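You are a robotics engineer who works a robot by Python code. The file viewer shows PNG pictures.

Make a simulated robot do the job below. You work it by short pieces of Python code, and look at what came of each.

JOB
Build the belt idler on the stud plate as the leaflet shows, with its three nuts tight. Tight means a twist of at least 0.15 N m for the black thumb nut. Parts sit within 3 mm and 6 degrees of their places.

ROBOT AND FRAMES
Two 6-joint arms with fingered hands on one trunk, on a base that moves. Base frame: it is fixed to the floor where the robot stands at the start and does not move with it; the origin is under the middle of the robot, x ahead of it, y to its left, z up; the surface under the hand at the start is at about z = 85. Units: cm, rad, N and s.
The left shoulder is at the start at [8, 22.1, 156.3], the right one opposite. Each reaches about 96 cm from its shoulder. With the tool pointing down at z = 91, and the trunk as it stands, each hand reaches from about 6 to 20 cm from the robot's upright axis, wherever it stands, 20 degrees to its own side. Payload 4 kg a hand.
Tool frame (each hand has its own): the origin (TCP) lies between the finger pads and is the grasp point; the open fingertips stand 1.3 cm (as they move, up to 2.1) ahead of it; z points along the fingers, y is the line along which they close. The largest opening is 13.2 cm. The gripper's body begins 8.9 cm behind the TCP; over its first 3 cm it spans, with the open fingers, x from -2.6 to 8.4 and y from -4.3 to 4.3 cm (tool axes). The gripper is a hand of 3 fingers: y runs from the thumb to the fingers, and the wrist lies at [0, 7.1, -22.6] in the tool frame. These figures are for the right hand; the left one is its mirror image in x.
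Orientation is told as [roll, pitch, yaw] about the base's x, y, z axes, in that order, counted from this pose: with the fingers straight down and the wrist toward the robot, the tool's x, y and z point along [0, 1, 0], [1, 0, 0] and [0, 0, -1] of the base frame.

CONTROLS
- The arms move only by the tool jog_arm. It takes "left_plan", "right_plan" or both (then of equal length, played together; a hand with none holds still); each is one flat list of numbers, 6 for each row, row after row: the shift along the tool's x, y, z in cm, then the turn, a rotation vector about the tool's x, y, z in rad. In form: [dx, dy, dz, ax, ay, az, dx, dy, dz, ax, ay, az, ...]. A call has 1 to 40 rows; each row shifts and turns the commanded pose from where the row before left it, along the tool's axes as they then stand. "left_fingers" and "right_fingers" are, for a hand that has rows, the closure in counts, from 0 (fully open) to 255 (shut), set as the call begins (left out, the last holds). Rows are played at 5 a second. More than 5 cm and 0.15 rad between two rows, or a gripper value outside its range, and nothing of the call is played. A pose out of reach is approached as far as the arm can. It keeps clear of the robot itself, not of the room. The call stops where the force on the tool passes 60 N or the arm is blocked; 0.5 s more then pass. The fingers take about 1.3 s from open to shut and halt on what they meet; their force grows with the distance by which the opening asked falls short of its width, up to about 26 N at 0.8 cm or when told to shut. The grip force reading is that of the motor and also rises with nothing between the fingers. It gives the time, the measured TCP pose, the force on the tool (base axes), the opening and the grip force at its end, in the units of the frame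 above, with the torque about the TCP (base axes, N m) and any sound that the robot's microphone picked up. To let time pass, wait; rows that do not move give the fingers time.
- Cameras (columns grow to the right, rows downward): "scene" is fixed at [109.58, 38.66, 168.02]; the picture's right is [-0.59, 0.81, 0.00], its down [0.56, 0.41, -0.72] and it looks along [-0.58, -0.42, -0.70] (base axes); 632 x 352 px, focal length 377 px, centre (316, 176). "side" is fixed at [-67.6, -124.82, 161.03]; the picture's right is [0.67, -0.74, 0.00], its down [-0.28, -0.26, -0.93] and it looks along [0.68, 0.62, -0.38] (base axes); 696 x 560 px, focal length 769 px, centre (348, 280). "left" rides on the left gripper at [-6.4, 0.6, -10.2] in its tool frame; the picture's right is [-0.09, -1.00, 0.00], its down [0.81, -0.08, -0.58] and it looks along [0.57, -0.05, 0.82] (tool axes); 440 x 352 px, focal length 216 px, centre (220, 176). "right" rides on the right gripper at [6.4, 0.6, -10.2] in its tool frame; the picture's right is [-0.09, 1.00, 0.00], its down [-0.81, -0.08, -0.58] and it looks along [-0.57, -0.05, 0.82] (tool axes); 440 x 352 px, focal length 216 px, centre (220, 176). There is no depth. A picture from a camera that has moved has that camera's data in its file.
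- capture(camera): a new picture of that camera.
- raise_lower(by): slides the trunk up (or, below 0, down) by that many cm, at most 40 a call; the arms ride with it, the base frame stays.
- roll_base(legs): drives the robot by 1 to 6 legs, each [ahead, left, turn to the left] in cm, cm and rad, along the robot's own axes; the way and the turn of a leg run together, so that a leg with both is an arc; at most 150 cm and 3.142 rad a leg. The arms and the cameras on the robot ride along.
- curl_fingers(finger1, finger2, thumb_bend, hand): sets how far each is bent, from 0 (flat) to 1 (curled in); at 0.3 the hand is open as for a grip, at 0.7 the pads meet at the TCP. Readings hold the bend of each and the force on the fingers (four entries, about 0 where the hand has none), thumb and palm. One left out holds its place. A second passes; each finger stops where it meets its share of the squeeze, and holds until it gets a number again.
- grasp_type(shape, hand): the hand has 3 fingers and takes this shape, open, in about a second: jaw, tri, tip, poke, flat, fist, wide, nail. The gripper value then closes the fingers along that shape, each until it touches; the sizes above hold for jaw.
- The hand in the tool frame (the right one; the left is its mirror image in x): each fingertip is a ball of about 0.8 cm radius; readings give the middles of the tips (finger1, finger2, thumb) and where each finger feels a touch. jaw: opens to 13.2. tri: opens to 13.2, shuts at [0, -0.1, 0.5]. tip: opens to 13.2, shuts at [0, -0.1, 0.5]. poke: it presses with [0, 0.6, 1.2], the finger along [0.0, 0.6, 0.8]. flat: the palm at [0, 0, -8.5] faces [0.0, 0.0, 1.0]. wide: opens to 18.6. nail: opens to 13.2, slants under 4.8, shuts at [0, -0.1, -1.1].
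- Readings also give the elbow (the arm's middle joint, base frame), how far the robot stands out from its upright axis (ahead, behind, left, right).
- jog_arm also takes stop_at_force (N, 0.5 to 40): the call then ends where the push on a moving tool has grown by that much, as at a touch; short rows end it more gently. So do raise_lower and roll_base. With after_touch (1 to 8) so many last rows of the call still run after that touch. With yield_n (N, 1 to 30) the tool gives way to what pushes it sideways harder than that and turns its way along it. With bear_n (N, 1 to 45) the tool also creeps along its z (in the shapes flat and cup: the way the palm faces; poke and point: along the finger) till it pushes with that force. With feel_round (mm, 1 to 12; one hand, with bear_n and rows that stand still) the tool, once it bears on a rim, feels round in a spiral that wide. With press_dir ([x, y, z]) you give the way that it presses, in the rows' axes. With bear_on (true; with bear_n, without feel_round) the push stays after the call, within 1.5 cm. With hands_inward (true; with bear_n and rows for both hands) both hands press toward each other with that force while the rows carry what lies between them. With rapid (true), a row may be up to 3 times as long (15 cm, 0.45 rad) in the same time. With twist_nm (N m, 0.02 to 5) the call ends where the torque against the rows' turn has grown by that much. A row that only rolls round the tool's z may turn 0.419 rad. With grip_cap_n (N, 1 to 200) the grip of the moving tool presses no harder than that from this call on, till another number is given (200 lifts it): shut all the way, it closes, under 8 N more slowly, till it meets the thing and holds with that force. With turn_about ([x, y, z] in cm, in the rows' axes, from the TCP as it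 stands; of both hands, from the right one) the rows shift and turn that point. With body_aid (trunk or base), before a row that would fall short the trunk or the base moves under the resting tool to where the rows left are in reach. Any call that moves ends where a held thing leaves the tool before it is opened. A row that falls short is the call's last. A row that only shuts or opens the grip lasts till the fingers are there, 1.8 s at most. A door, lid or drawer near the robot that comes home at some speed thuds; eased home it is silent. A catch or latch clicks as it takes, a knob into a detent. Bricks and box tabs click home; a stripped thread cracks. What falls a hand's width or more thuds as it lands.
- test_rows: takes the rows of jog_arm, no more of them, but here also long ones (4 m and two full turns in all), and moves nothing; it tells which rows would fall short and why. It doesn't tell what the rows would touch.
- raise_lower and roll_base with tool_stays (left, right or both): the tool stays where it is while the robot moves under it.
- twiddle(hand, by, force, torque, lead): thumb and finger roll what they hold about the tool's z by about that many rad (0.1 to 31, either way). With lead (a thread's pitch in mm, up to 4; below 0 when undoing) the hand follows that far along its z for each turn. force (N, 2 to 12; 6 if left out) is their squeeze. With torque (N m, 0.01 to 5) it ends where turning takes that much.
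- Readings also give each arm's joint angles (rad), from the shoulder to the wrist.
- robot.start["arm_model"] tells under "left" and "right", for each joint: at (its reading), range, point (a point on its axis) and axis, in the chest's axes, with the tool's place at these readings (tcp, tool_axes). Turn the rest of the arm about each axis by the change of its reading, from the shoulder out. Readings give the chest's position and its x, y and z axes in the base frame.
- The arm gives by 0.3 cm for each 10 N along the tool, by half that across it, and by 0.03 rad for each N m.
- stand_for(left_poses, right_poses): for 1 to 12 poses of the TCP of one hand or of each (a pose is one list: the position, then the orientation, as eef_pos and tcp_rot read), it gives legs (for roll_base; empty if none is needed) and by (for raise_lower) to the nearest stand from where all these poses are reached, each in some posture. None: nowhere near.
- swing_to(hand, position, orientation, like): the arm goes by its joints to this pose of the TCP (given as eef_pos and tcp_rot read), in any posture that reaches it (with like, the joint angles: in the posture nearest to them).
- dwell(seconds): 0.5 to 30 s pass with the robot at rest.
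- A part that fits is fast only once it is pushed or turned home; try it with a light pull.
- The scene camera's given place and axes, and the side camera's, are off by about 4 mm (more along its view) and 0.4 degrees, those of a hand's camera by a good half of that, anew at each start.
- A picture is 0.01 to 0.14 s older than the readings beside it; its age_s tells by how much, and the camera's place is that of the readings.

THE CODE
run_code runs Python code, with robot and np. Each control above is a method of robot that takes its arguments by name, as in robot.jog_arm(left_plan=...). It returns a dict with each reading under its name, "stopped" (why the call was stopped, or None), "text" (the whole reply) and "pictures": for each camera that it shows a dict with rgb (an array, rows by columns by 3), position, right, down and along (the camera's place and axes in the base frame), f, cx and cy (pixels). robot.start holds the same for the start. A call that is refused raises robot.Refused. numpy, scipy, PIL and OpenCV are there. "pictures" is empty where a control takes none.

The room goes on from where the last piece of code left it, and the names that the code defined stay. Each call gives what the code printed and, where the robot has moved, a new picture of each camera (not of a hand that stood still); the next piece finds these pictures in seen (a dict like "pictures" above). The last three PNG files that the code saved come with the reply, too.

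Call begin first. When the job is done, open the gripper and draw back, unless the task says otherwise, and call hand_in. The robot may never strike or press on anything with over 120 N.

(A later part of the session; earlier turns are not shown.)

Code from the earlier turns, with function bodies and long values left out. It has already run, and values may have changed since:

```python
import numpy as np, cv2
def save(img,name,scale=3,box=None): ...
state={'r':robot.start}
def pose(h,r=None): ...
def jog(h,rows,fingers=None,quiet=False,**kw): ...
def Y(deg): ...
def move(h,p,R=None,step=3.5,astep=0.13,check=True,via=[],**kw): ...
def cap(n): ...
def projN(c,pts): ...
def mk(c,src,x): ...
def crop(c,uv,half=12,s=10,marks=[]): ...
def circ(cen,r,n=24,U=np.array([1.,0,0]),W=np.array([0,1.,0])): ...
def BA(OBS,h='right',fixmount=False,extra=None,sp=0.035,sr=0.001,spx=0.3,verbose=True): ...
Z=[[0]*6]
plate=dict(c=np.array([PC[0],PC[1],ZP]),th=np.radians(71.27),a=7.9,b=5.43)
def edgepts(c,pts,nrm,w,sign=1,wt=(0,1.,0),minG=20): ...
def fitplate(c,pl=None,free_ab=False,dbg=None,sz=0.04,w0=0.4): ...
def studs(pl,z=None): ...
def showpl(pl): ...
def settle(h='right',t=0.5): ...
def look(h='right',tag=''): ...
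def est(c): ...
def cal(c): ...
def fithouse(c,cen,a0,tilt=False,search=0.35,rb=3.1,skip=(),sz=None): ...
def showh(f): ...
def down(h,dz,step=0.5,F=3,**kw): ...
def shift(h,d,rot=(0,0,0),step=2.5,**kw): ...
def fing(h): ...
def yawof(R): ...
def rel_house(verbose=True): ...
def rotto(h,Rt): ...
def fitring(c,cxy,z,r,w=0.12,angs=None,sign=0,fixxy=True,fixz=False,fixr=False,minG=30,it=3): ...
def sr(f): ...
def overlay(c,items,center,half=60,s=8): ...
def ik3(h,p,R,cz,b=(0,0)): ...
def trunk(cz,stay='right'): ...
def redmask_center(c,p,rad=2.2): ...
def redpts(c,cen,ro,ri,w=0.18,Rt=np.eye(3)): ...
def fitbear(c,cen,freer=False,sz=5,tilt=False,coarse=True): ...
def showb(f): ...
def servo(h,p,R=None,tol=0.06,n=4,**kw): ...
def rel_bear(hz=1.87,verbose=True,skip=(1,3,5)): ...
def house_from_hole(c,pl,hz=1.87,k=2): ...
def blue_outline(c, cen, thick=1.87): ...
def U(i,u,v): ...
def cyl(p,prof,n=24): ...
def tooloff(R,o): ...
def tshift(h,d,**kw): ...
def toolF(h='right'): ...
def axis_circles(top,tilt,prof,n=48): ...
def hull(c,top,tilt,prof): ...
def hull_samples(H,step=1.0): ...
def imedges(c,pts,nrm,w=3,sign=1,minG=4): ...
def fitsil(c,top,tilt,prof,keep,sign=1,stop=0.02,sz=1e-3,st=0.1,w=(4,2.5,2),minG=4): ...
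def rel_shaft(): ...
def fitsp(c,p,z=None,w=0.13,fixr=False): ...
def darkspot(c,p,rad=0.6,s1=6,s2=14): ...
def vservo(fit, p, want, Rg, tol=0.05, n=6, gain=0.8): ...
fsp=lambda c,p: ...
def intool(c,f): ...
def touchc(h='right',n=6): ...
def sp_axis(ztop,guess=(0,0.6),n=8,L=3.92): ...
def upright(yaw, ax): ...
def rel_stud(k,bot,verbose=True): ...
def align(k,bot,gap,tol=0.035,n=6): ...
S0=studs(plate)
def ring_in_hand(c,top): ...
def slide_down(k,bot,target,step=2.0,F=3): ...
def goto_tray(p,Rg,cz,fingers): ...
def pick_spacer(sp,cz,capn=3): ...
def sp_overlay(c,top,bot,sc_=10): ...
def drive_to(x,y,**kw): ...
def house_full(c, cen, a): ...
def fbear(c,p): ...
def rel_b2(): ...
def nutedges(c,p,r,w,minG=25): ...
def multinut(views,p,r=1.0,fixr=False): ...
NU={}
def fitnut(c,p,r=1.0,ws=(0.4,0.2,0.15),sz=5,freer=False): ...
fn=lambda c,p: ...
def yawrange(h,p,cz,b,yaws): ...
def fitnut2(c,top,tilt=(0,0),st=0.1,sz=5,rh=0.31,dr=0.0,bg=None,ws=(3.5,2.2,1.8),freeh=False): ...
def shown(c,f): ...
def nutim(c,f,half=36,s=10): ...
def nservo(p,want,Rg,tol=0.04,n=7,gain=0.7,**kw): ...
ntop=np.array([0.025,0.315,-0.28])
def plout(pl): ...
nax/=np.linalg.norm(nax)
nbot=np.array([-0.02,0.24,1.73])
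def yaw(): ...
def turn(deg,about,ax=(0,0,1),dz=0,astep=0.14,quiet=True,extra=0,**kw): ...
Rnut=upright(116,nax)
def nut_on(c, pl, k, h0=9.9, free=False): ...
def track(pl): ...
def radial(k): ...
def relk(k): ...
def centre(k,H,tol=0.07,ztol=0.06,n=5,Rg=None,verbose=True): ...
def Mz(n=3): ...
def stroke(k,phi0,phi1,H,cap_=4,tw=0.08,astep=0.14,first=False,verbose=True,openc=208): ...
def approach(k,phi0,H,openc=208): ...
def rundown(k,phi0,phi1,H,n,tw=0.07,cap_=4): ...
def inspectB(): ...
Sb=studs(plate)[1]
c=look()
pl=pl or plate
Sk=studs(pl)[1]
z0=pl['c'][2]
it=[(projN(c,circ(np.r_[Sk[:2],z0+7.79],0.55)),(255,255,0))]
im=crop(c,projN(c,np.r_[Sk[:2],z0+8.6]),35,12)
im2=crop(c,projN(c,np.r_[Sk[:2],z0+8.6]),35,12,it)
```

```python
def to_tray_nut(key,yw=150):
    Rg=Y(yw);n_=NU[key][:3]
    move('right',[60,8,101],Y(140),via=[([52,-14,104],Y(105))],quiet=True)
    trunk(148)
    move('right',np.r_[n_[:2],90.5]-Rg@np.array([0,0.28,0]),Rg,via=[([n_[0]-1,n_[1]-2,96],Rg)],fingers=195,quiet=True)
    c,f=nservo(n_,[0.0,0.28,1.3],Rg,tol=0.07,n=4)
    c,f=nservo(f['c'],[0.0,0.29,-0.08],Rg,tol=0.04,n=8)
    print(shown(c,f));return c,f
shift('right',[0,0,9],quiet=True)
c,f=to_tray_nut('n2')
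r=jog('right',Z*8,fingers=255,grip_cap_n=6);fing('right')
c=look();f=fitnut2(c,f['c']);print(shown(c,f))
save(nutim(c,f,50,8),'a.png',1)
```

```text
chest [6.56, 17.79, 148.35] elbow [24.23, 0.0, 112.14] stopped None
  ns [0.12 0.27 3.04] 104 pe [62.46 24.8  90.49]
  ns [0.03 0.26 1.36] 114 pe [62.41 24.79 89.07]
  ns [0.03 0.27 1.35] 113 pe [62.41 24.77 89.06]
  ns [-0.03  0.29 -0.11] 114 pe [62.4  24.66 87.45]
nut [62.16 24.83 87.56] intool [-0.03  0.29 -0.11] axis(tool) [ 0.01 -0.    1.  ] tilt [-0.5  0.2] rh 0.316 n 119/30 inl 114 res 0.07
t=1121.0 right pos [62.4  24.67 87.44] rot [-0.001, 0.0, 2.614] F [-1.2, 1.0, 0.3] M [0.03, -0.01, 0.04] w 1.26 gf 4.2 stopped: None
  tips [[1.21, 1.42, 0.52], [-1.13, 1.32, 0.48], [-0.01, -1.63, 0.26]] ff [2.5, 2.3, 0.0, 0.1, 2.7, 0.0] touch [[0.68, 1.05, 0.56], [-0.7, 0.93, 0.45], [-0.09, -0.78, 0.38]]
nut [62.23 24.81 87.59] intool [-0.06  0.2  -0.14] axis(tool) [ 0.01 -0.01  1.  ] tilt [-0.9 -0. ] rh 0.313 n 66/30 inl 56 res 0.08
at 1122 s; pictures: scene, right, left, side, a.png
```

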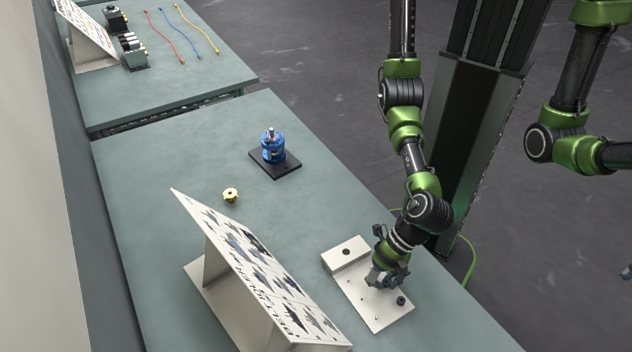

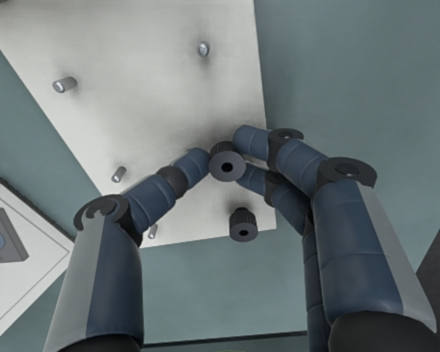

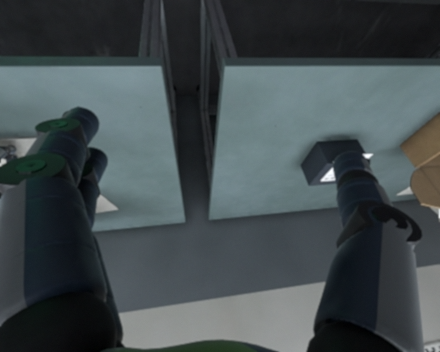

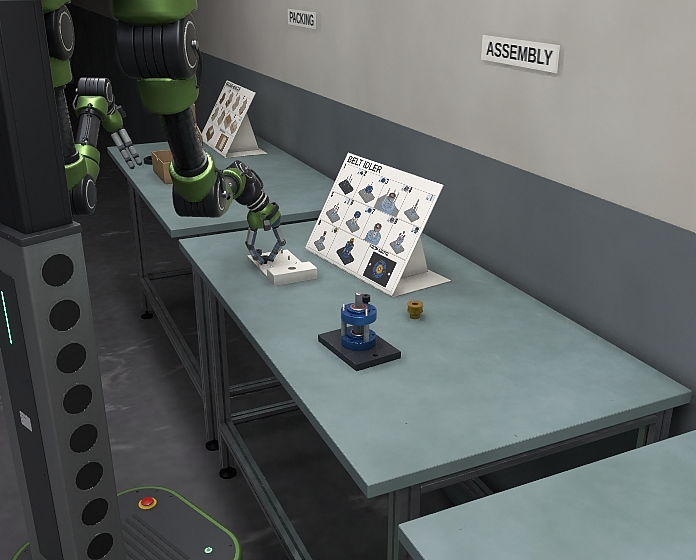

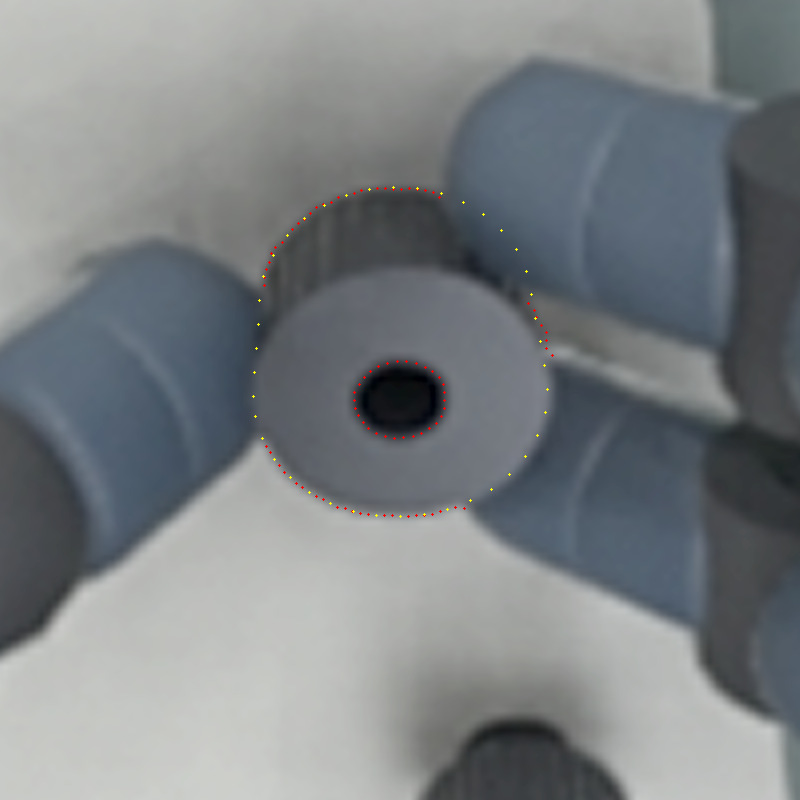

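```python
def lift_nut():
    global ntop,nax,nbot
    r=shift('right',[0,0,2.4],step=0.3,stop_at_force=5)
    T=[];A=[]
    for i in range(3):
        c=look();f=fitnut2(c,c['pe']+c['R']@np.array([0.0,0.25,-0.14]));print(shown(c,f));T.append(intool(c,f));A.append(-c['R'].T@f['ax'])
    fing('right')
    ntop=np.mean(T,0);nax=np.mean(A,0);nax/=np.linalg.norm(nax);nbot=ntop+2.0*nax;print(ntop,nax,nbot)
lift_nut()
move('right',[58,8,102],Y(135),via=[([61,23,97],Y(145))],quiet=True)
trunk(158)
L=robot.capture(camera='left')['pictures']['left'];s=cap('side')
print(L['position'],state['r']['left_eef_pos'])
save(L,'a.png',2);save(s,'b.png',4,box=(80,20,300,220))
```

```text
t=1123.8 right pos [62.37 24.48 90.05] rot [-0.003, 0.0, 2.614] F [0.3, -0.7, -0.3] M [0.02, 0.03, 0.02] w 1.29 gf 4.4 stopped: None
nut [62.41 24.59 90.11] intool [-0.06  0.12 -0.1 ] axis(tool) [-0.02  0.01  1.  ] tilt [ 1.  -0.2] rh 0.320 n 66/30 inl 61 res 0.05
nut [62.46 24.61 90.02] intool [-0.07  0.12 -0.1 ] axis(tool) [-0.02  0.01  1.  ] tilt [ 1.  -0.2] rh 0.321 n 66/30 inl 62 res 0.06
nut [62.46 24.61 90.03] intool [-0.06  0.12 -0.11] axis(tool) [-0.02  0.01  1.  ] tilt [ 1.1 -0.2] rh 0.320 n 64/30 inl 61 res 0.06
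  tips [[1.21, 1.42, 0.52], [-1.13, 1.32, 0.48], [0.03, -1.51, 0.44]] ff [1.9, 2.5, 0.0, 0.1, 3.7, 0.1] touch [[0.72, 0.96, 0.44], [-0.7, 0.86, 0.5], [-0.06, -0.77, 0.44]]
[-0.06  0.12 -0.1 ] [-0.02  0.01  1.  ] [-0.1   0.14  1.89]
chest [6.72, 17.91, 157.73] elbow [21.67, -1.29, 120.76] stopped None
[ 41.88  71.45 127.85] [51.61, 69.14, 121.03]
at 1130 s; pictures: scene, right, left, side, a.png, b.png
```

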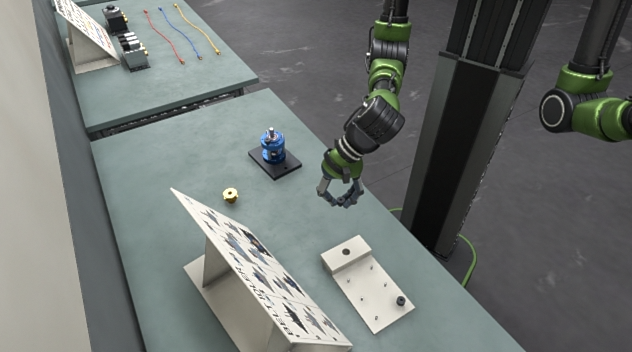

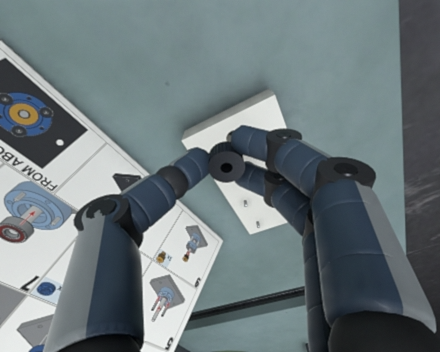

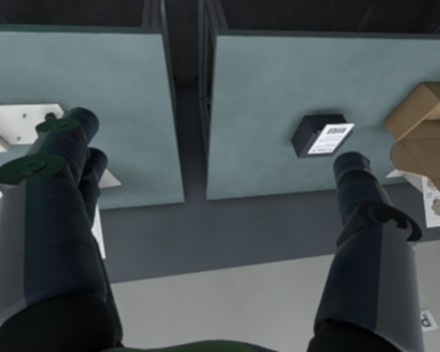

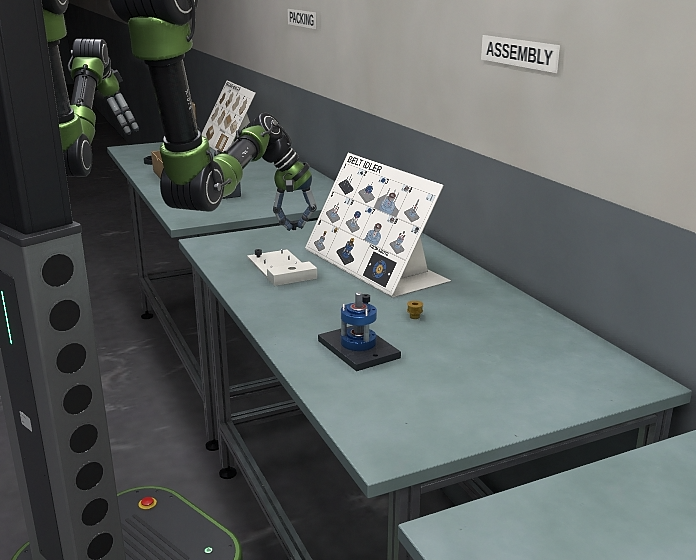

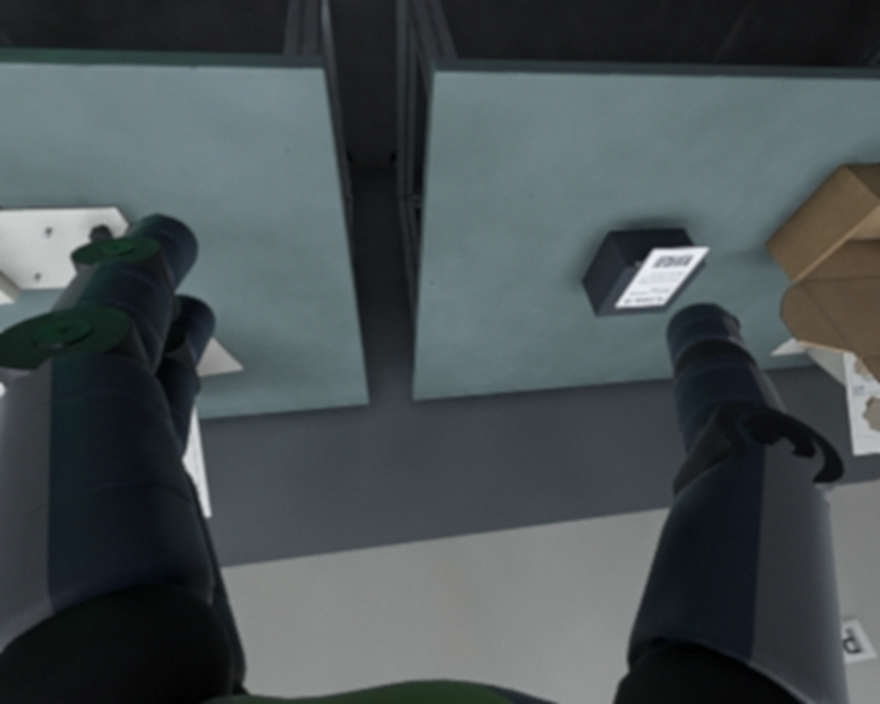

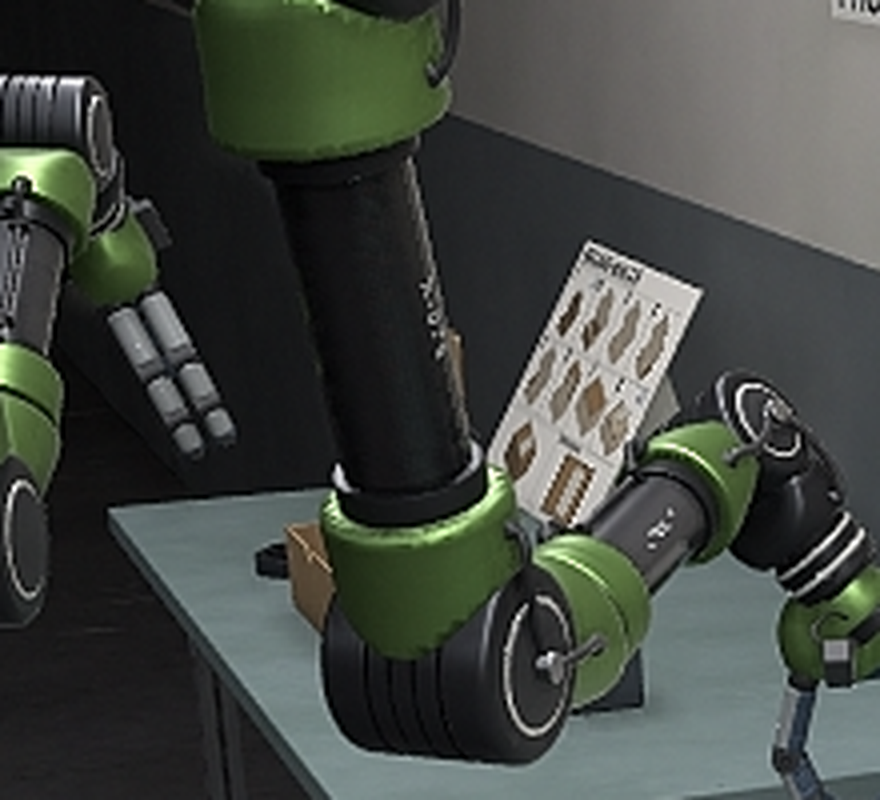

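```python
move('right',[48,-18,104],Y(100),quiet=True)
drive_to(12.2,31.6)
def over_stud(k,phi,via=[]):
    global Rnut
    Rnut=upright(radial(k)+phi,nax);Sk=studs(plate)[k]
    tgt=np.r_[Sk[:2],95.71+3.0]-Rnut@nbot
    move('right',np.r_[tgt[:2],103.5],Rnut,via=via,quiet=True)
    move('right',tgt,Rnut,step=1.0,stop_at_force=4)
    c,d,pl=rel_stud(k,nbot);track(pl);return c,d,pl
c,d,pl=over_stud(2,-60)
save(c,'a.png',2.5);print(state['r']['right_joint angles'],state['r']['right_elbow'],state['r']["right joints allow a turn about the tool's z of"] if "right joints allow a turn about the tool's z of" in state['r'] else '')
o=yawrange('right',np.r_[S0[2][:2],96.5],state['r']['chest position'][2],state['r']['robot x, y, heading'][:2],np.arange(20,105,5));print([(int(y),bool(x[0])) for y,x in zip(np.arange(20,105,5),o)])
```

```text
base [11.88, 31.2, -0.0] None [53.83, -4.27, 103.96]
t=1139.0 right pos [ 40.44 -24.83 100.65] rot [0.018, 0.006, 1.284] F [1.0, -0.1, -0.9] M [-0.01, -0.03, -0.01] w 1.32 gf 3.8 stopped: None
c=[42.515, -27.098, 86.576] th=73.59 a=7.945 b=5.460 n=[32, 51, 70, 7] res=0.011 need [-0.19 -0.21] gap 2.99
[0.878, -0.077, 0.0, 1.852, -0.588, -1.381, -2.173] [20.89, 8.51, 119.97] 
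[(20, True), (25, True), (30, True), (35, True), (40, True), (45, True), (50, True), (55, True), (60, True), (65, True), (70, True), (75, True), (80, True), (85, True), (90, True), (95, True), (100, True)]
at 1139 s; pictures: scene, right, left, side, a.png
```

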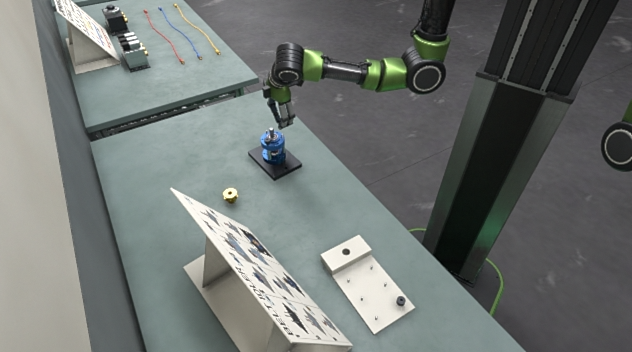

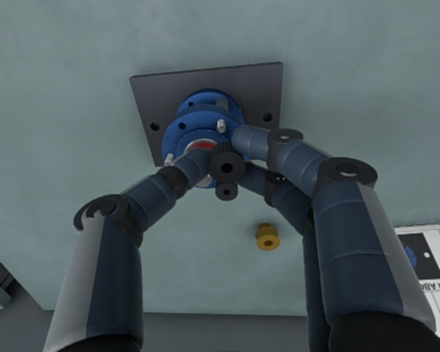

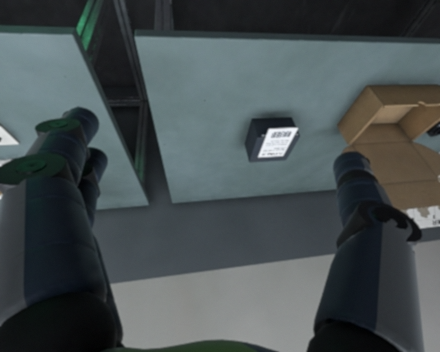

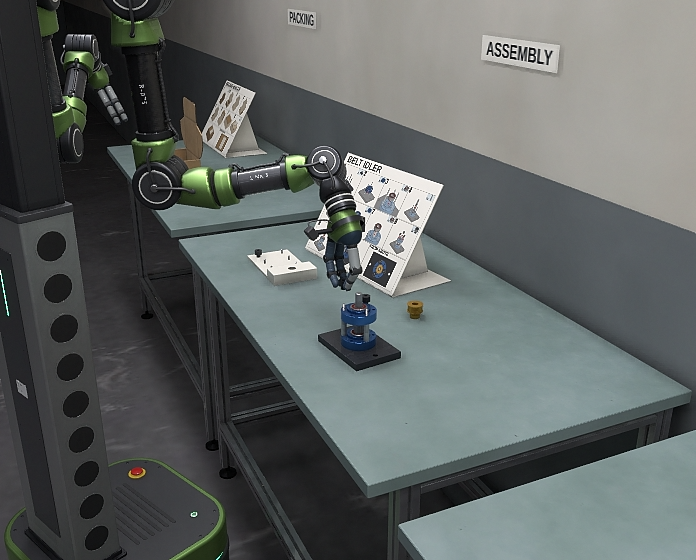

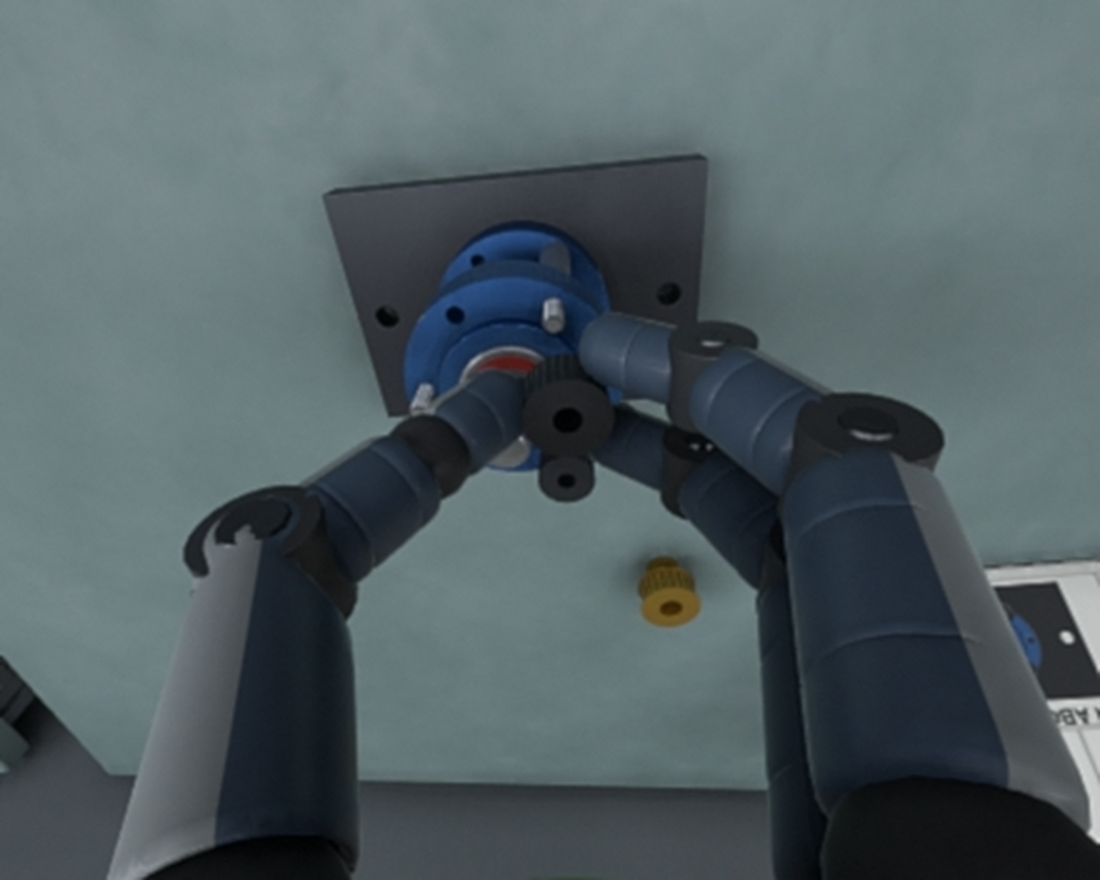

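```python
def chk(c,pl,k,half=45,s=9):
    top=c['pe']+c['R']@ntop
    it=[(projN(c,circ(s_,0.27,12)),(255,0,0)) for s_ in studs(pl)]+[(projN(c,circ(top,1.0)),(255,255,0)),(projN(c,circ(top,0.315,10)),(255,255,0))]
    return (255*(crop(c,(222,145),half,s,it)/255.)**0.7).astype(np.uint8)
im0=chk(c,pl,2)
def fine(k,gap,tol=0.045,n=8):
    for i in range(n):
        c,d,pl=rel_stud(k,nbot);track(pl);dz=d[2]+gap
        if np.linalg.norm(d[:2])<tol and abs(dz)<0.15: break
        g=1 if np.linalg.norm(d[:2])>0.2 else 0.5
        if i<n-1: shift('right',[d[0]*g,d[1]*g,dz if abs(dz)>0.12 else -0.01],step=0.4,quiet=True,stop_at_force=4)
    return c,d,pl
c,d,pl=fine(2,1.4,tol=0.08);im1=chk(c,pl,2)
c,d,pl=fine(2,0.3)
print((pose('right')[1]@nax).round(3))
s=cap('side');im2=crop(s,projN(s,S0[2]),25,16)
save(np.hstack([im0,im1]),'a.png',1);save(im2,'b.png',1)
```

```text
c=[42.515, -27.1, 86.569] th=73.58 a=7.945 b=5.460 n=[33, 51, 77, 8] res=0.010 need [-0.19 -0.21] gap 3.0
c=[42.505, -27.081, 86.525] th=73.62 a=7.945 b=5.460 n=[29, 52, 75, 4] res=0.009 need [0.04 0.1 ] gap 1.38
c=[42.503, -27.079, 86.524] th=73.61 a=7.945 b=5.460 n=[30, 52, 74, 3] res=0.009 need [0.03 0.11] gap 1.38
c=[42.551, -27.024, 86.591] th=73.63 a=7.945 b=5.460 n=[29, 50, 54, 5] res=0.009 need [-0.04 -0.02] gap 1.41
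c=[42.551, -27.02, 86.589] th=73.62 a=7.945 b=5.460 n=[31, 52, 55, 4] res=0.008 need [-0.04 -0.01] gap 1.41
c=[42.5, -27.101, 86.541] th=73.61 a=7.945 b=5.460 n=[27, 49, 73, 0] res=0.008 need [-0.02  0.04] gap 0.21
[-0.  0. -1.]
at 1146 s; pictures: scene, right, side, a.png, b.png
```

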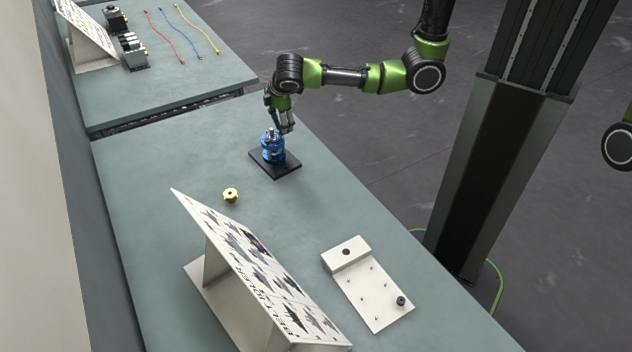

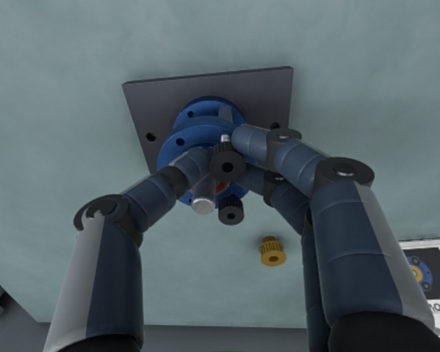

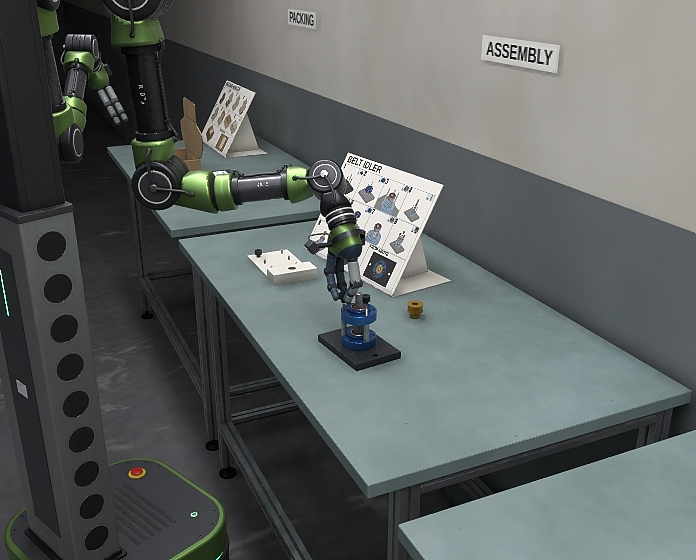

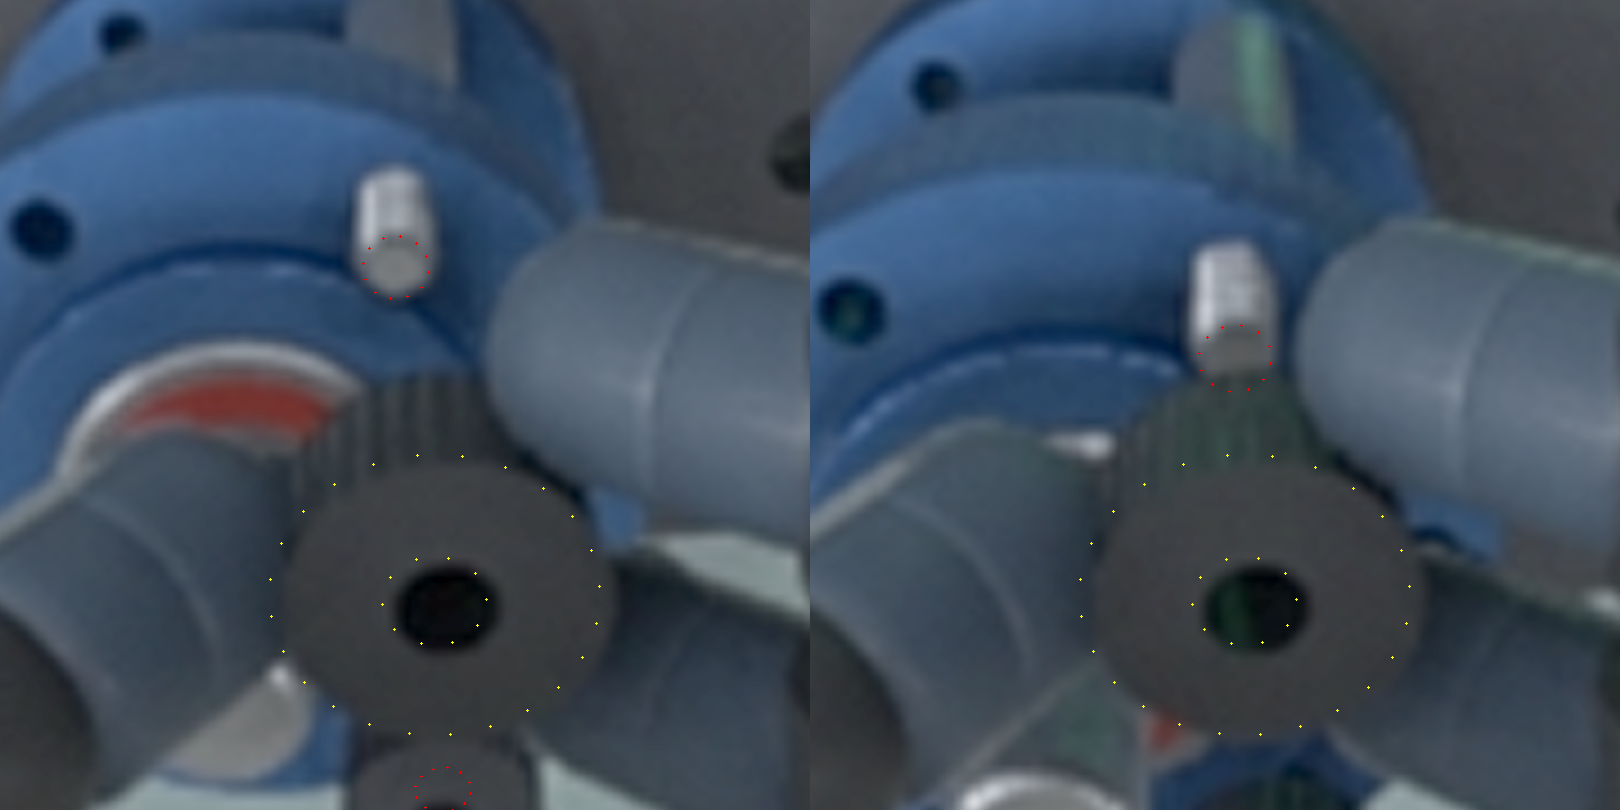

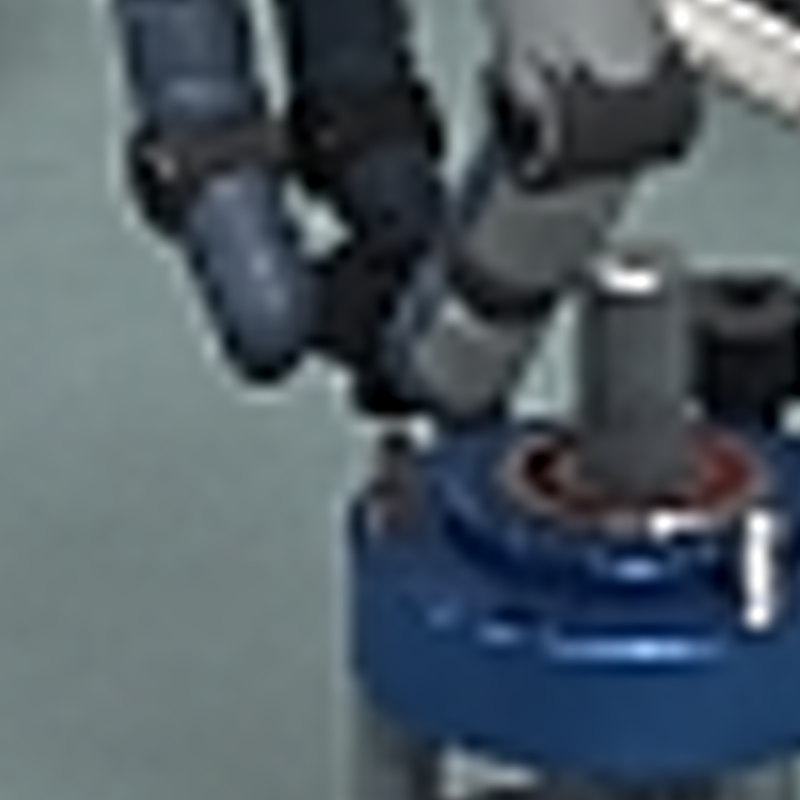

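```python
def remeasure(n=2,setit=True):
    global ntop,nax,nbot
    T=[];A=[]
    for i in range(n):
        c=look();f=fitnut2(c,c['pe']+c['R']@ntop,tilt=(0,0),bg=lambda Io:Io[:,2]>55,sz=0.05,st=0.05);print(shown(c,f));T.append(intool(c,f));A.append(-c['R'].T@f['ax'])
    if setit:
        ntop=np.mean(T,0);nax=np.mean(A,0);nax/=np.linalg.norm(nax);nbot=ntop+2.0*nax;print(ntop,nax,nbot)
    return c,f
c,f=remeasure(setit=False);im0=nutim(c,f,30,12);fing('right')
# second opinion over the bright table
p0,R0_=pose('right')
shift('right',[0,0,3.2],step=1.0,quiet=True);shift('right',[-6,9,0],quiet=True)
c=look();f=fitnut2(c,c['pe']+c['R']@ntop);print(shown(c,f));im1=nutim(c,f,30,12)
c,f=remeasure(setit=False)
save(np.hstack([im0,im1]),'a.png',1)
```

```text
nut [ 40.42 -24.81  97.95] intool [-0.07  0.21 -0.12] axis(tool) [-0.02 -0.06  1.  ] tilt [-3.9  0.9] rh 0.319 n 21/30 inl 13 res 0.15
nut [ 40.41 -24.81  97.97] intool [-0.07  0.21 -0.13] axis(tool) [-0.03 -0.07  1.  ] tilt [-4.4  0.8] rh 0.319 n 21/30 inl 13 res 0.15
  tips [[1.19, 1.47, 0.61], [-1.25, 1.31, 0.64], [-0.06, -1.51, 0.28]] ff [1.8, 2.9, 0.0, 0.0, 3.9, 0.1] touch [[0.66, 0.96, 0.62], [-0.8, 0.82, 0.46], [-0.11, -0.84, 0.45]]
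nut [ 34.42 -15.8  101.1 ] intool [-0.07  0.16 -0.11] axis(tool) [-0.01 -0.07  1.  ] tilt [-3.7  1.8] rh 0.325 n 24/30 inl 23 res 0.06
nut [ 34.45 -15.82 101.07] intool [-0.08  0.16 -0.09] axis(tool) [-0.01 -0.06  1.  ] tilt [-3.6  1.6] rh 0.324 n 51/30 inl 38 res 0.12
nut [ 34.44 -15.82 101.08] intool [-0.08  0.16 -0.09] axis(tool) [-0.01 -0.07  1.  ] tilt [-4.   1.5] rh 0.323 n 47/30 inl 28 res 0.16
at 1152 s; pictures: scene, right, side, a.png
```

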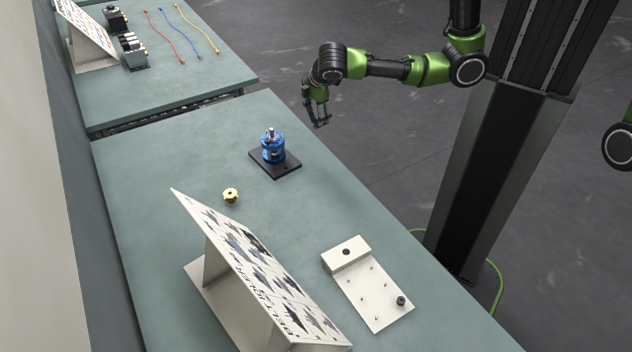

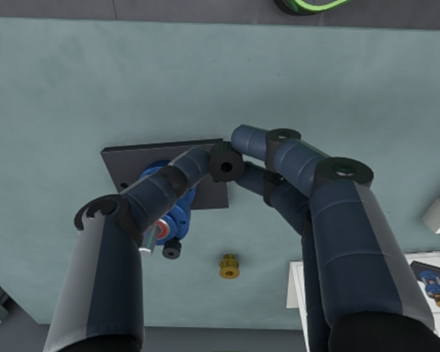

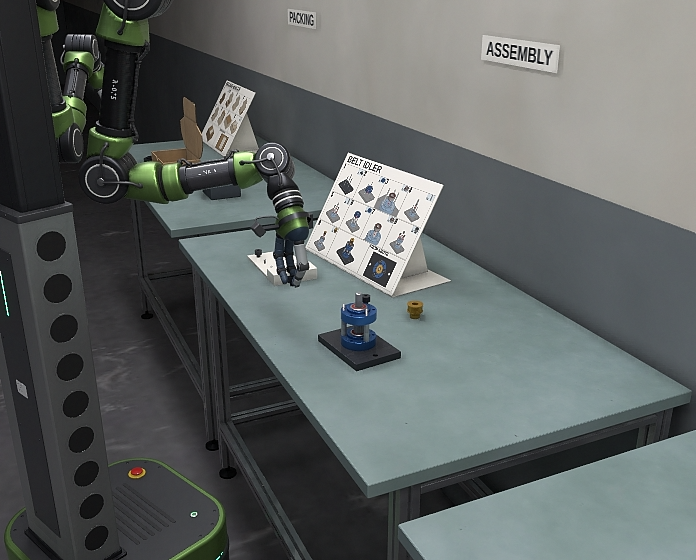

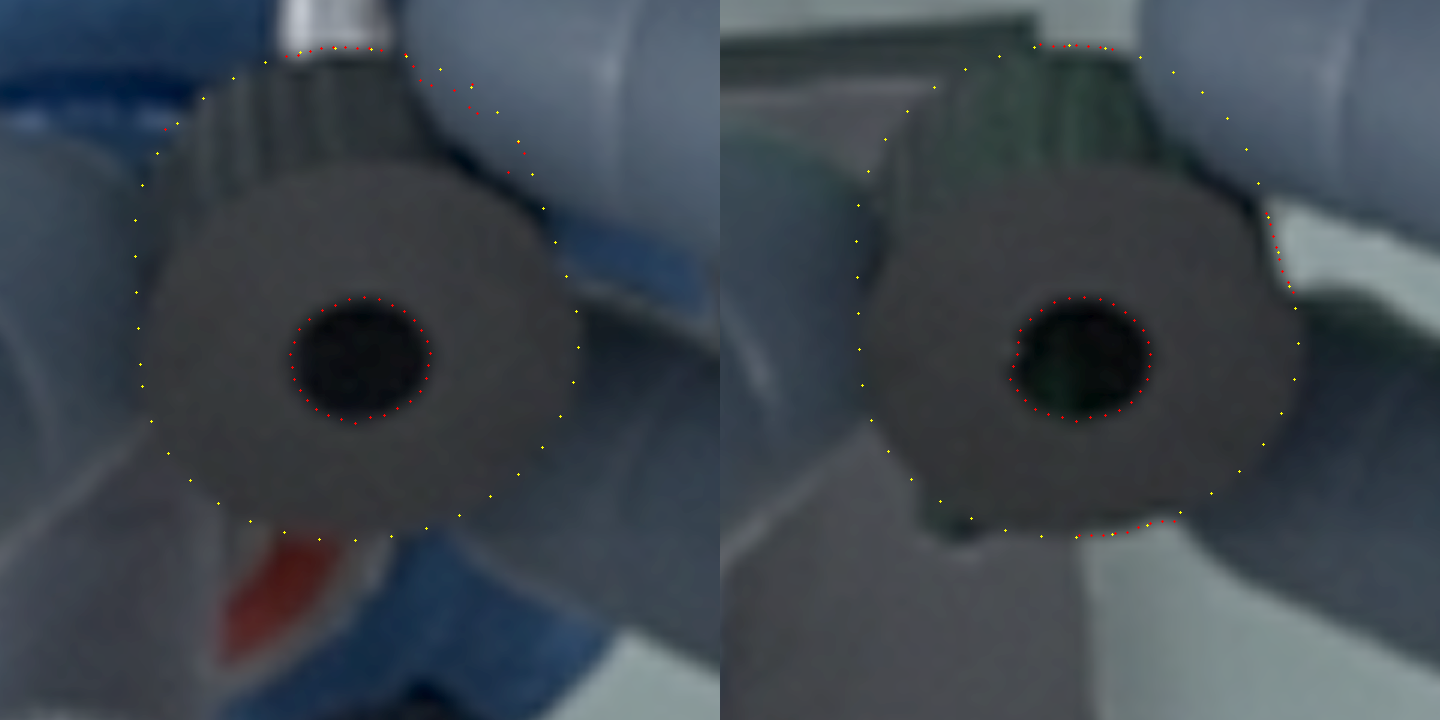

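```python
shift('right',[1.5,7,0],quiet=True)
r=jog('right',Z*8,fingers=255,grip_cap_n=8);fing('right')
def meas_clean(n=3):
    global ntop,nax,nbot
    T=[];A=[]
    for i in range(n):
        settle(t=1.0);c=look();f=fitnut2(c,c['pe']+c['R']@ntop);print(shown(c,f));T.append(intool(c,f));A.append(-c['R'].T@f['ax'])
    fing('right')
    ntop=np.mean(T[-2:],0);nax=np.mean(A[-2:],0);nax/=np.linalg.norm(nax);nbot=ntop+2.0*nax;print(ntop,nax,nbot);return c,f
c,f=meas_clean()
save(nutim(c,f,30,12),'a.png',1)
```

```text
t=1154.3 right pos [ 35.41 -10.02 100.98] rot [0.018, 0.006, 1.284] F [-0.7, -1.2, -0.6] M [-0.02, 0.02, 0.0] w 1.21 gf 5.5 stopped: None
  tips [[1.18, 1.29, 0.49], [-1.18, 1.35, 0.52], [-0.02, -1.52, 0.42]] ff [2.5, 3.4, 0.0, 0.1, 4.9, 0.0] touch [[0.58, 0.93, 0.54], [-0.84, 0.82, 0.51], [-0.11, -0.8, 0.32]]
nut [ 35.61  -9.88 100.94] intool [-0.17  0.16 -0.04] axis(tool) [ 0.01 -0.04  1.  ] tilt [-1.7  2.5] rh 0.329 n 61/30 inl 59 res 0.07
nut [ 35.61  -9.88 100.94] intool [-0.17  0.16 -0.03] axis(tool) [ 0.01 -0.04  1.  ] tilt [-1.7  2.5] rh 0.330 n 62/30 inl 60 res 0.07
nut [ 35.61  -9.88 100.94] intool [-0.17  0.16 -0.03] axis(tool) [ 0.02 -0.04  1.  ] tilt [-1.7  2.5] rh 0.329 n 61/30 inl 59 res 0.07
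  tips [[1.18, 1.29, 0.49], [-1.18, 1.35, 0.52], [-0.02, -1.52, 0.42]] ff [2.5, 3.3, 0.0, 0.0, 4.8, 0.1] touch [[0.61, 0.92, 0.46], [-0.77, 0.79, 0.45], [-0.08, -0.84, 0.39]]
[-0.17  0.16 -0.03] [ 0.02 -0.04  1.  ] [-0.14  0.09  1.97]
at 1159 s; pictures: scene, right, side, a.png
```

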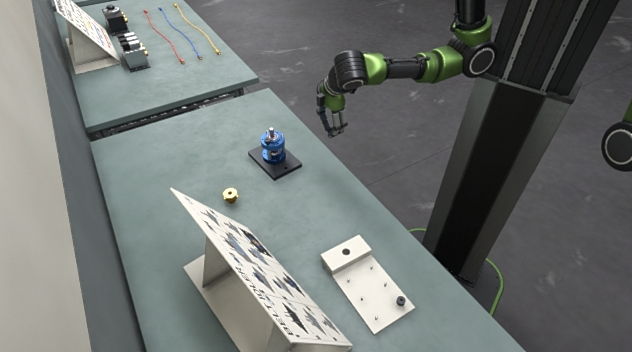

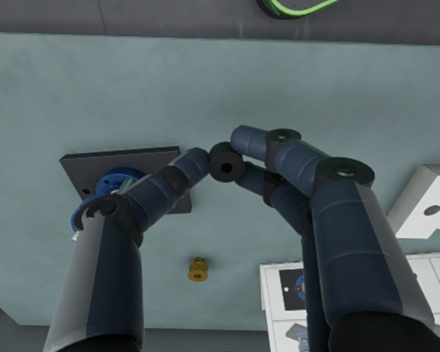

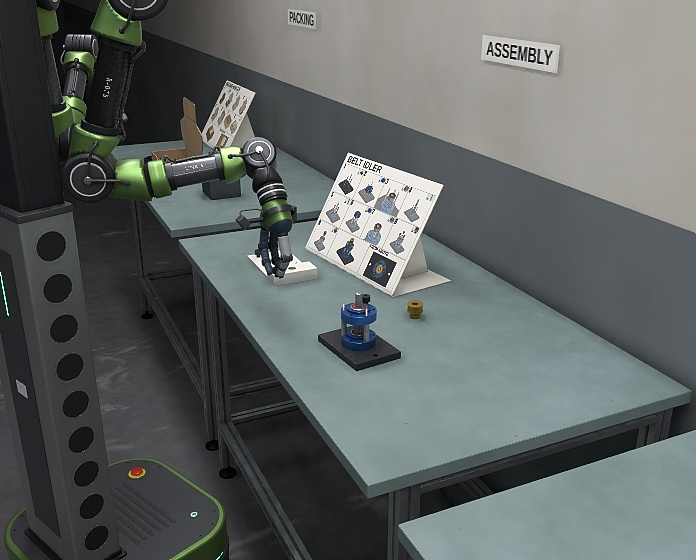

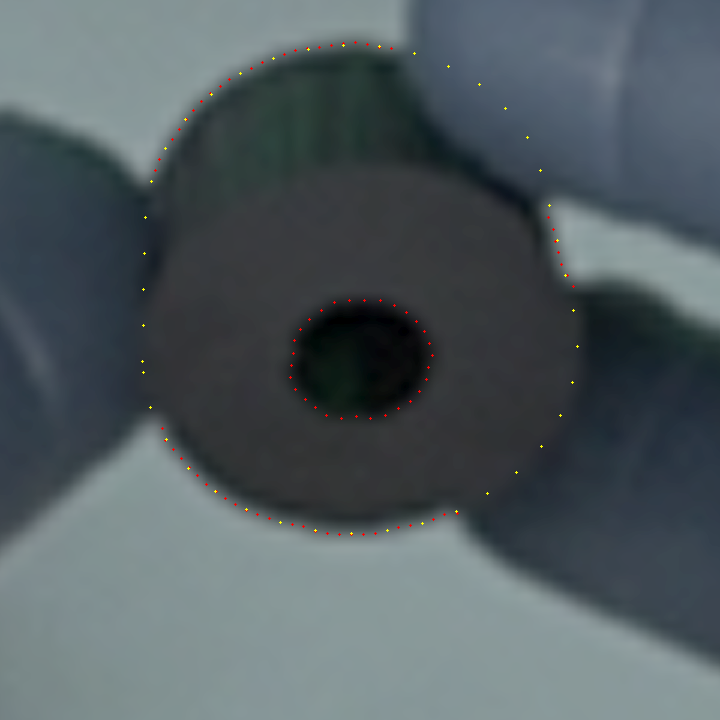

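```python
ntop=np.array([-0.135,0.16,-0.08]);nax=np.array([0.01,-0.04,1.0]);nax/=np.linalg.norm(nax);nbot=ntop+2*nax
c,d,pl=over_stud(2,-55)
c,d,pl=fine(2,1.4,tol=0.08)
c,d,pl=fine(2,0.3);im1=chk(c,pl,2);fing('right')
print((pose('right')[1]@nax).round(3))
s=cap('side');im2=crop(s,projN(s,S0[2]),25,16.2)
save(np.hstack([im1,im2]),'a.png',1)
```

```text
t=1162.3 right pos [ 40.11 -24.87 100.63] rot [-0.007, -0.038, 1.373] F [-0.5, 0.1, -1.1] M [0.02, 0.01, 0.01] w 1.21 gf 5.5 stopped: None
c=[42.438, -27.191, 86.588] th=73.57 a=7.945 b=5.460 n=[33, 51, 54, 15] res=0.007 need [ 0.05 -0.25] gap 2.94
c=[42.43, -27.184, 86.597] th=73.63 a=7.945 b=5.460 n=[32, 52, 77, 16] res=0.010 need [ 0.05 -0.25] gap 2.94
c=[42.428, -27.131, 86.582] th=73.56 a=7.945 b=5.460 n=[29, 52, 49, 12] res=0.007 need [-0.03 -0.04] gap 1.42
c=[42.43, -27.133, 86.588] th=73.57 a=7.945 b=5.460 n=[28, 52, 47, 11] res=0.007 need [-0.03 -0.04] gap 1.42
c=[42.499, -27.104, 86.449] th=73.72 a=7.945 b=5.460 n=[27, 52, 72, 6] res=0.008 need [-0.13 -0.07] gap 0.34
c=[42.424, -27.077, 86.5] th=73.74 a=7.945 b=5.460 n=[27, 52, 75, 5] res=0.010 need [ 0.01 -0.05] gap 0.33
c=[42.427, -27.077, 86.505] th=73.75 a=7.945 b=5.460 n=[26, 52, 70, 3] res=0.010 need [ 0.02 -0.05] gap 0.33
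c=[42.573, -27.102, 86.531] th=73.62 a=7.945 b=5.460 n=[26, 50, 45, 5] res=0.007 need [0.   0.01] gap 0.38
  tips [[1.18, 1.29, 0.49], [-1.19, 1.3, 0.47], [-0.02, -1.52, 0.42]] ff [2.2, 3.7, 0.1, 0.0, 4.9, 0.0] touch [[0.65, 0.91, 0.51], [-0.73, 0.78, 0.46], [-0.11, -0.78, 0.43]]
[-0.  0. -1.]
at 1170 s; pictures: scene, right, side, a.png
```

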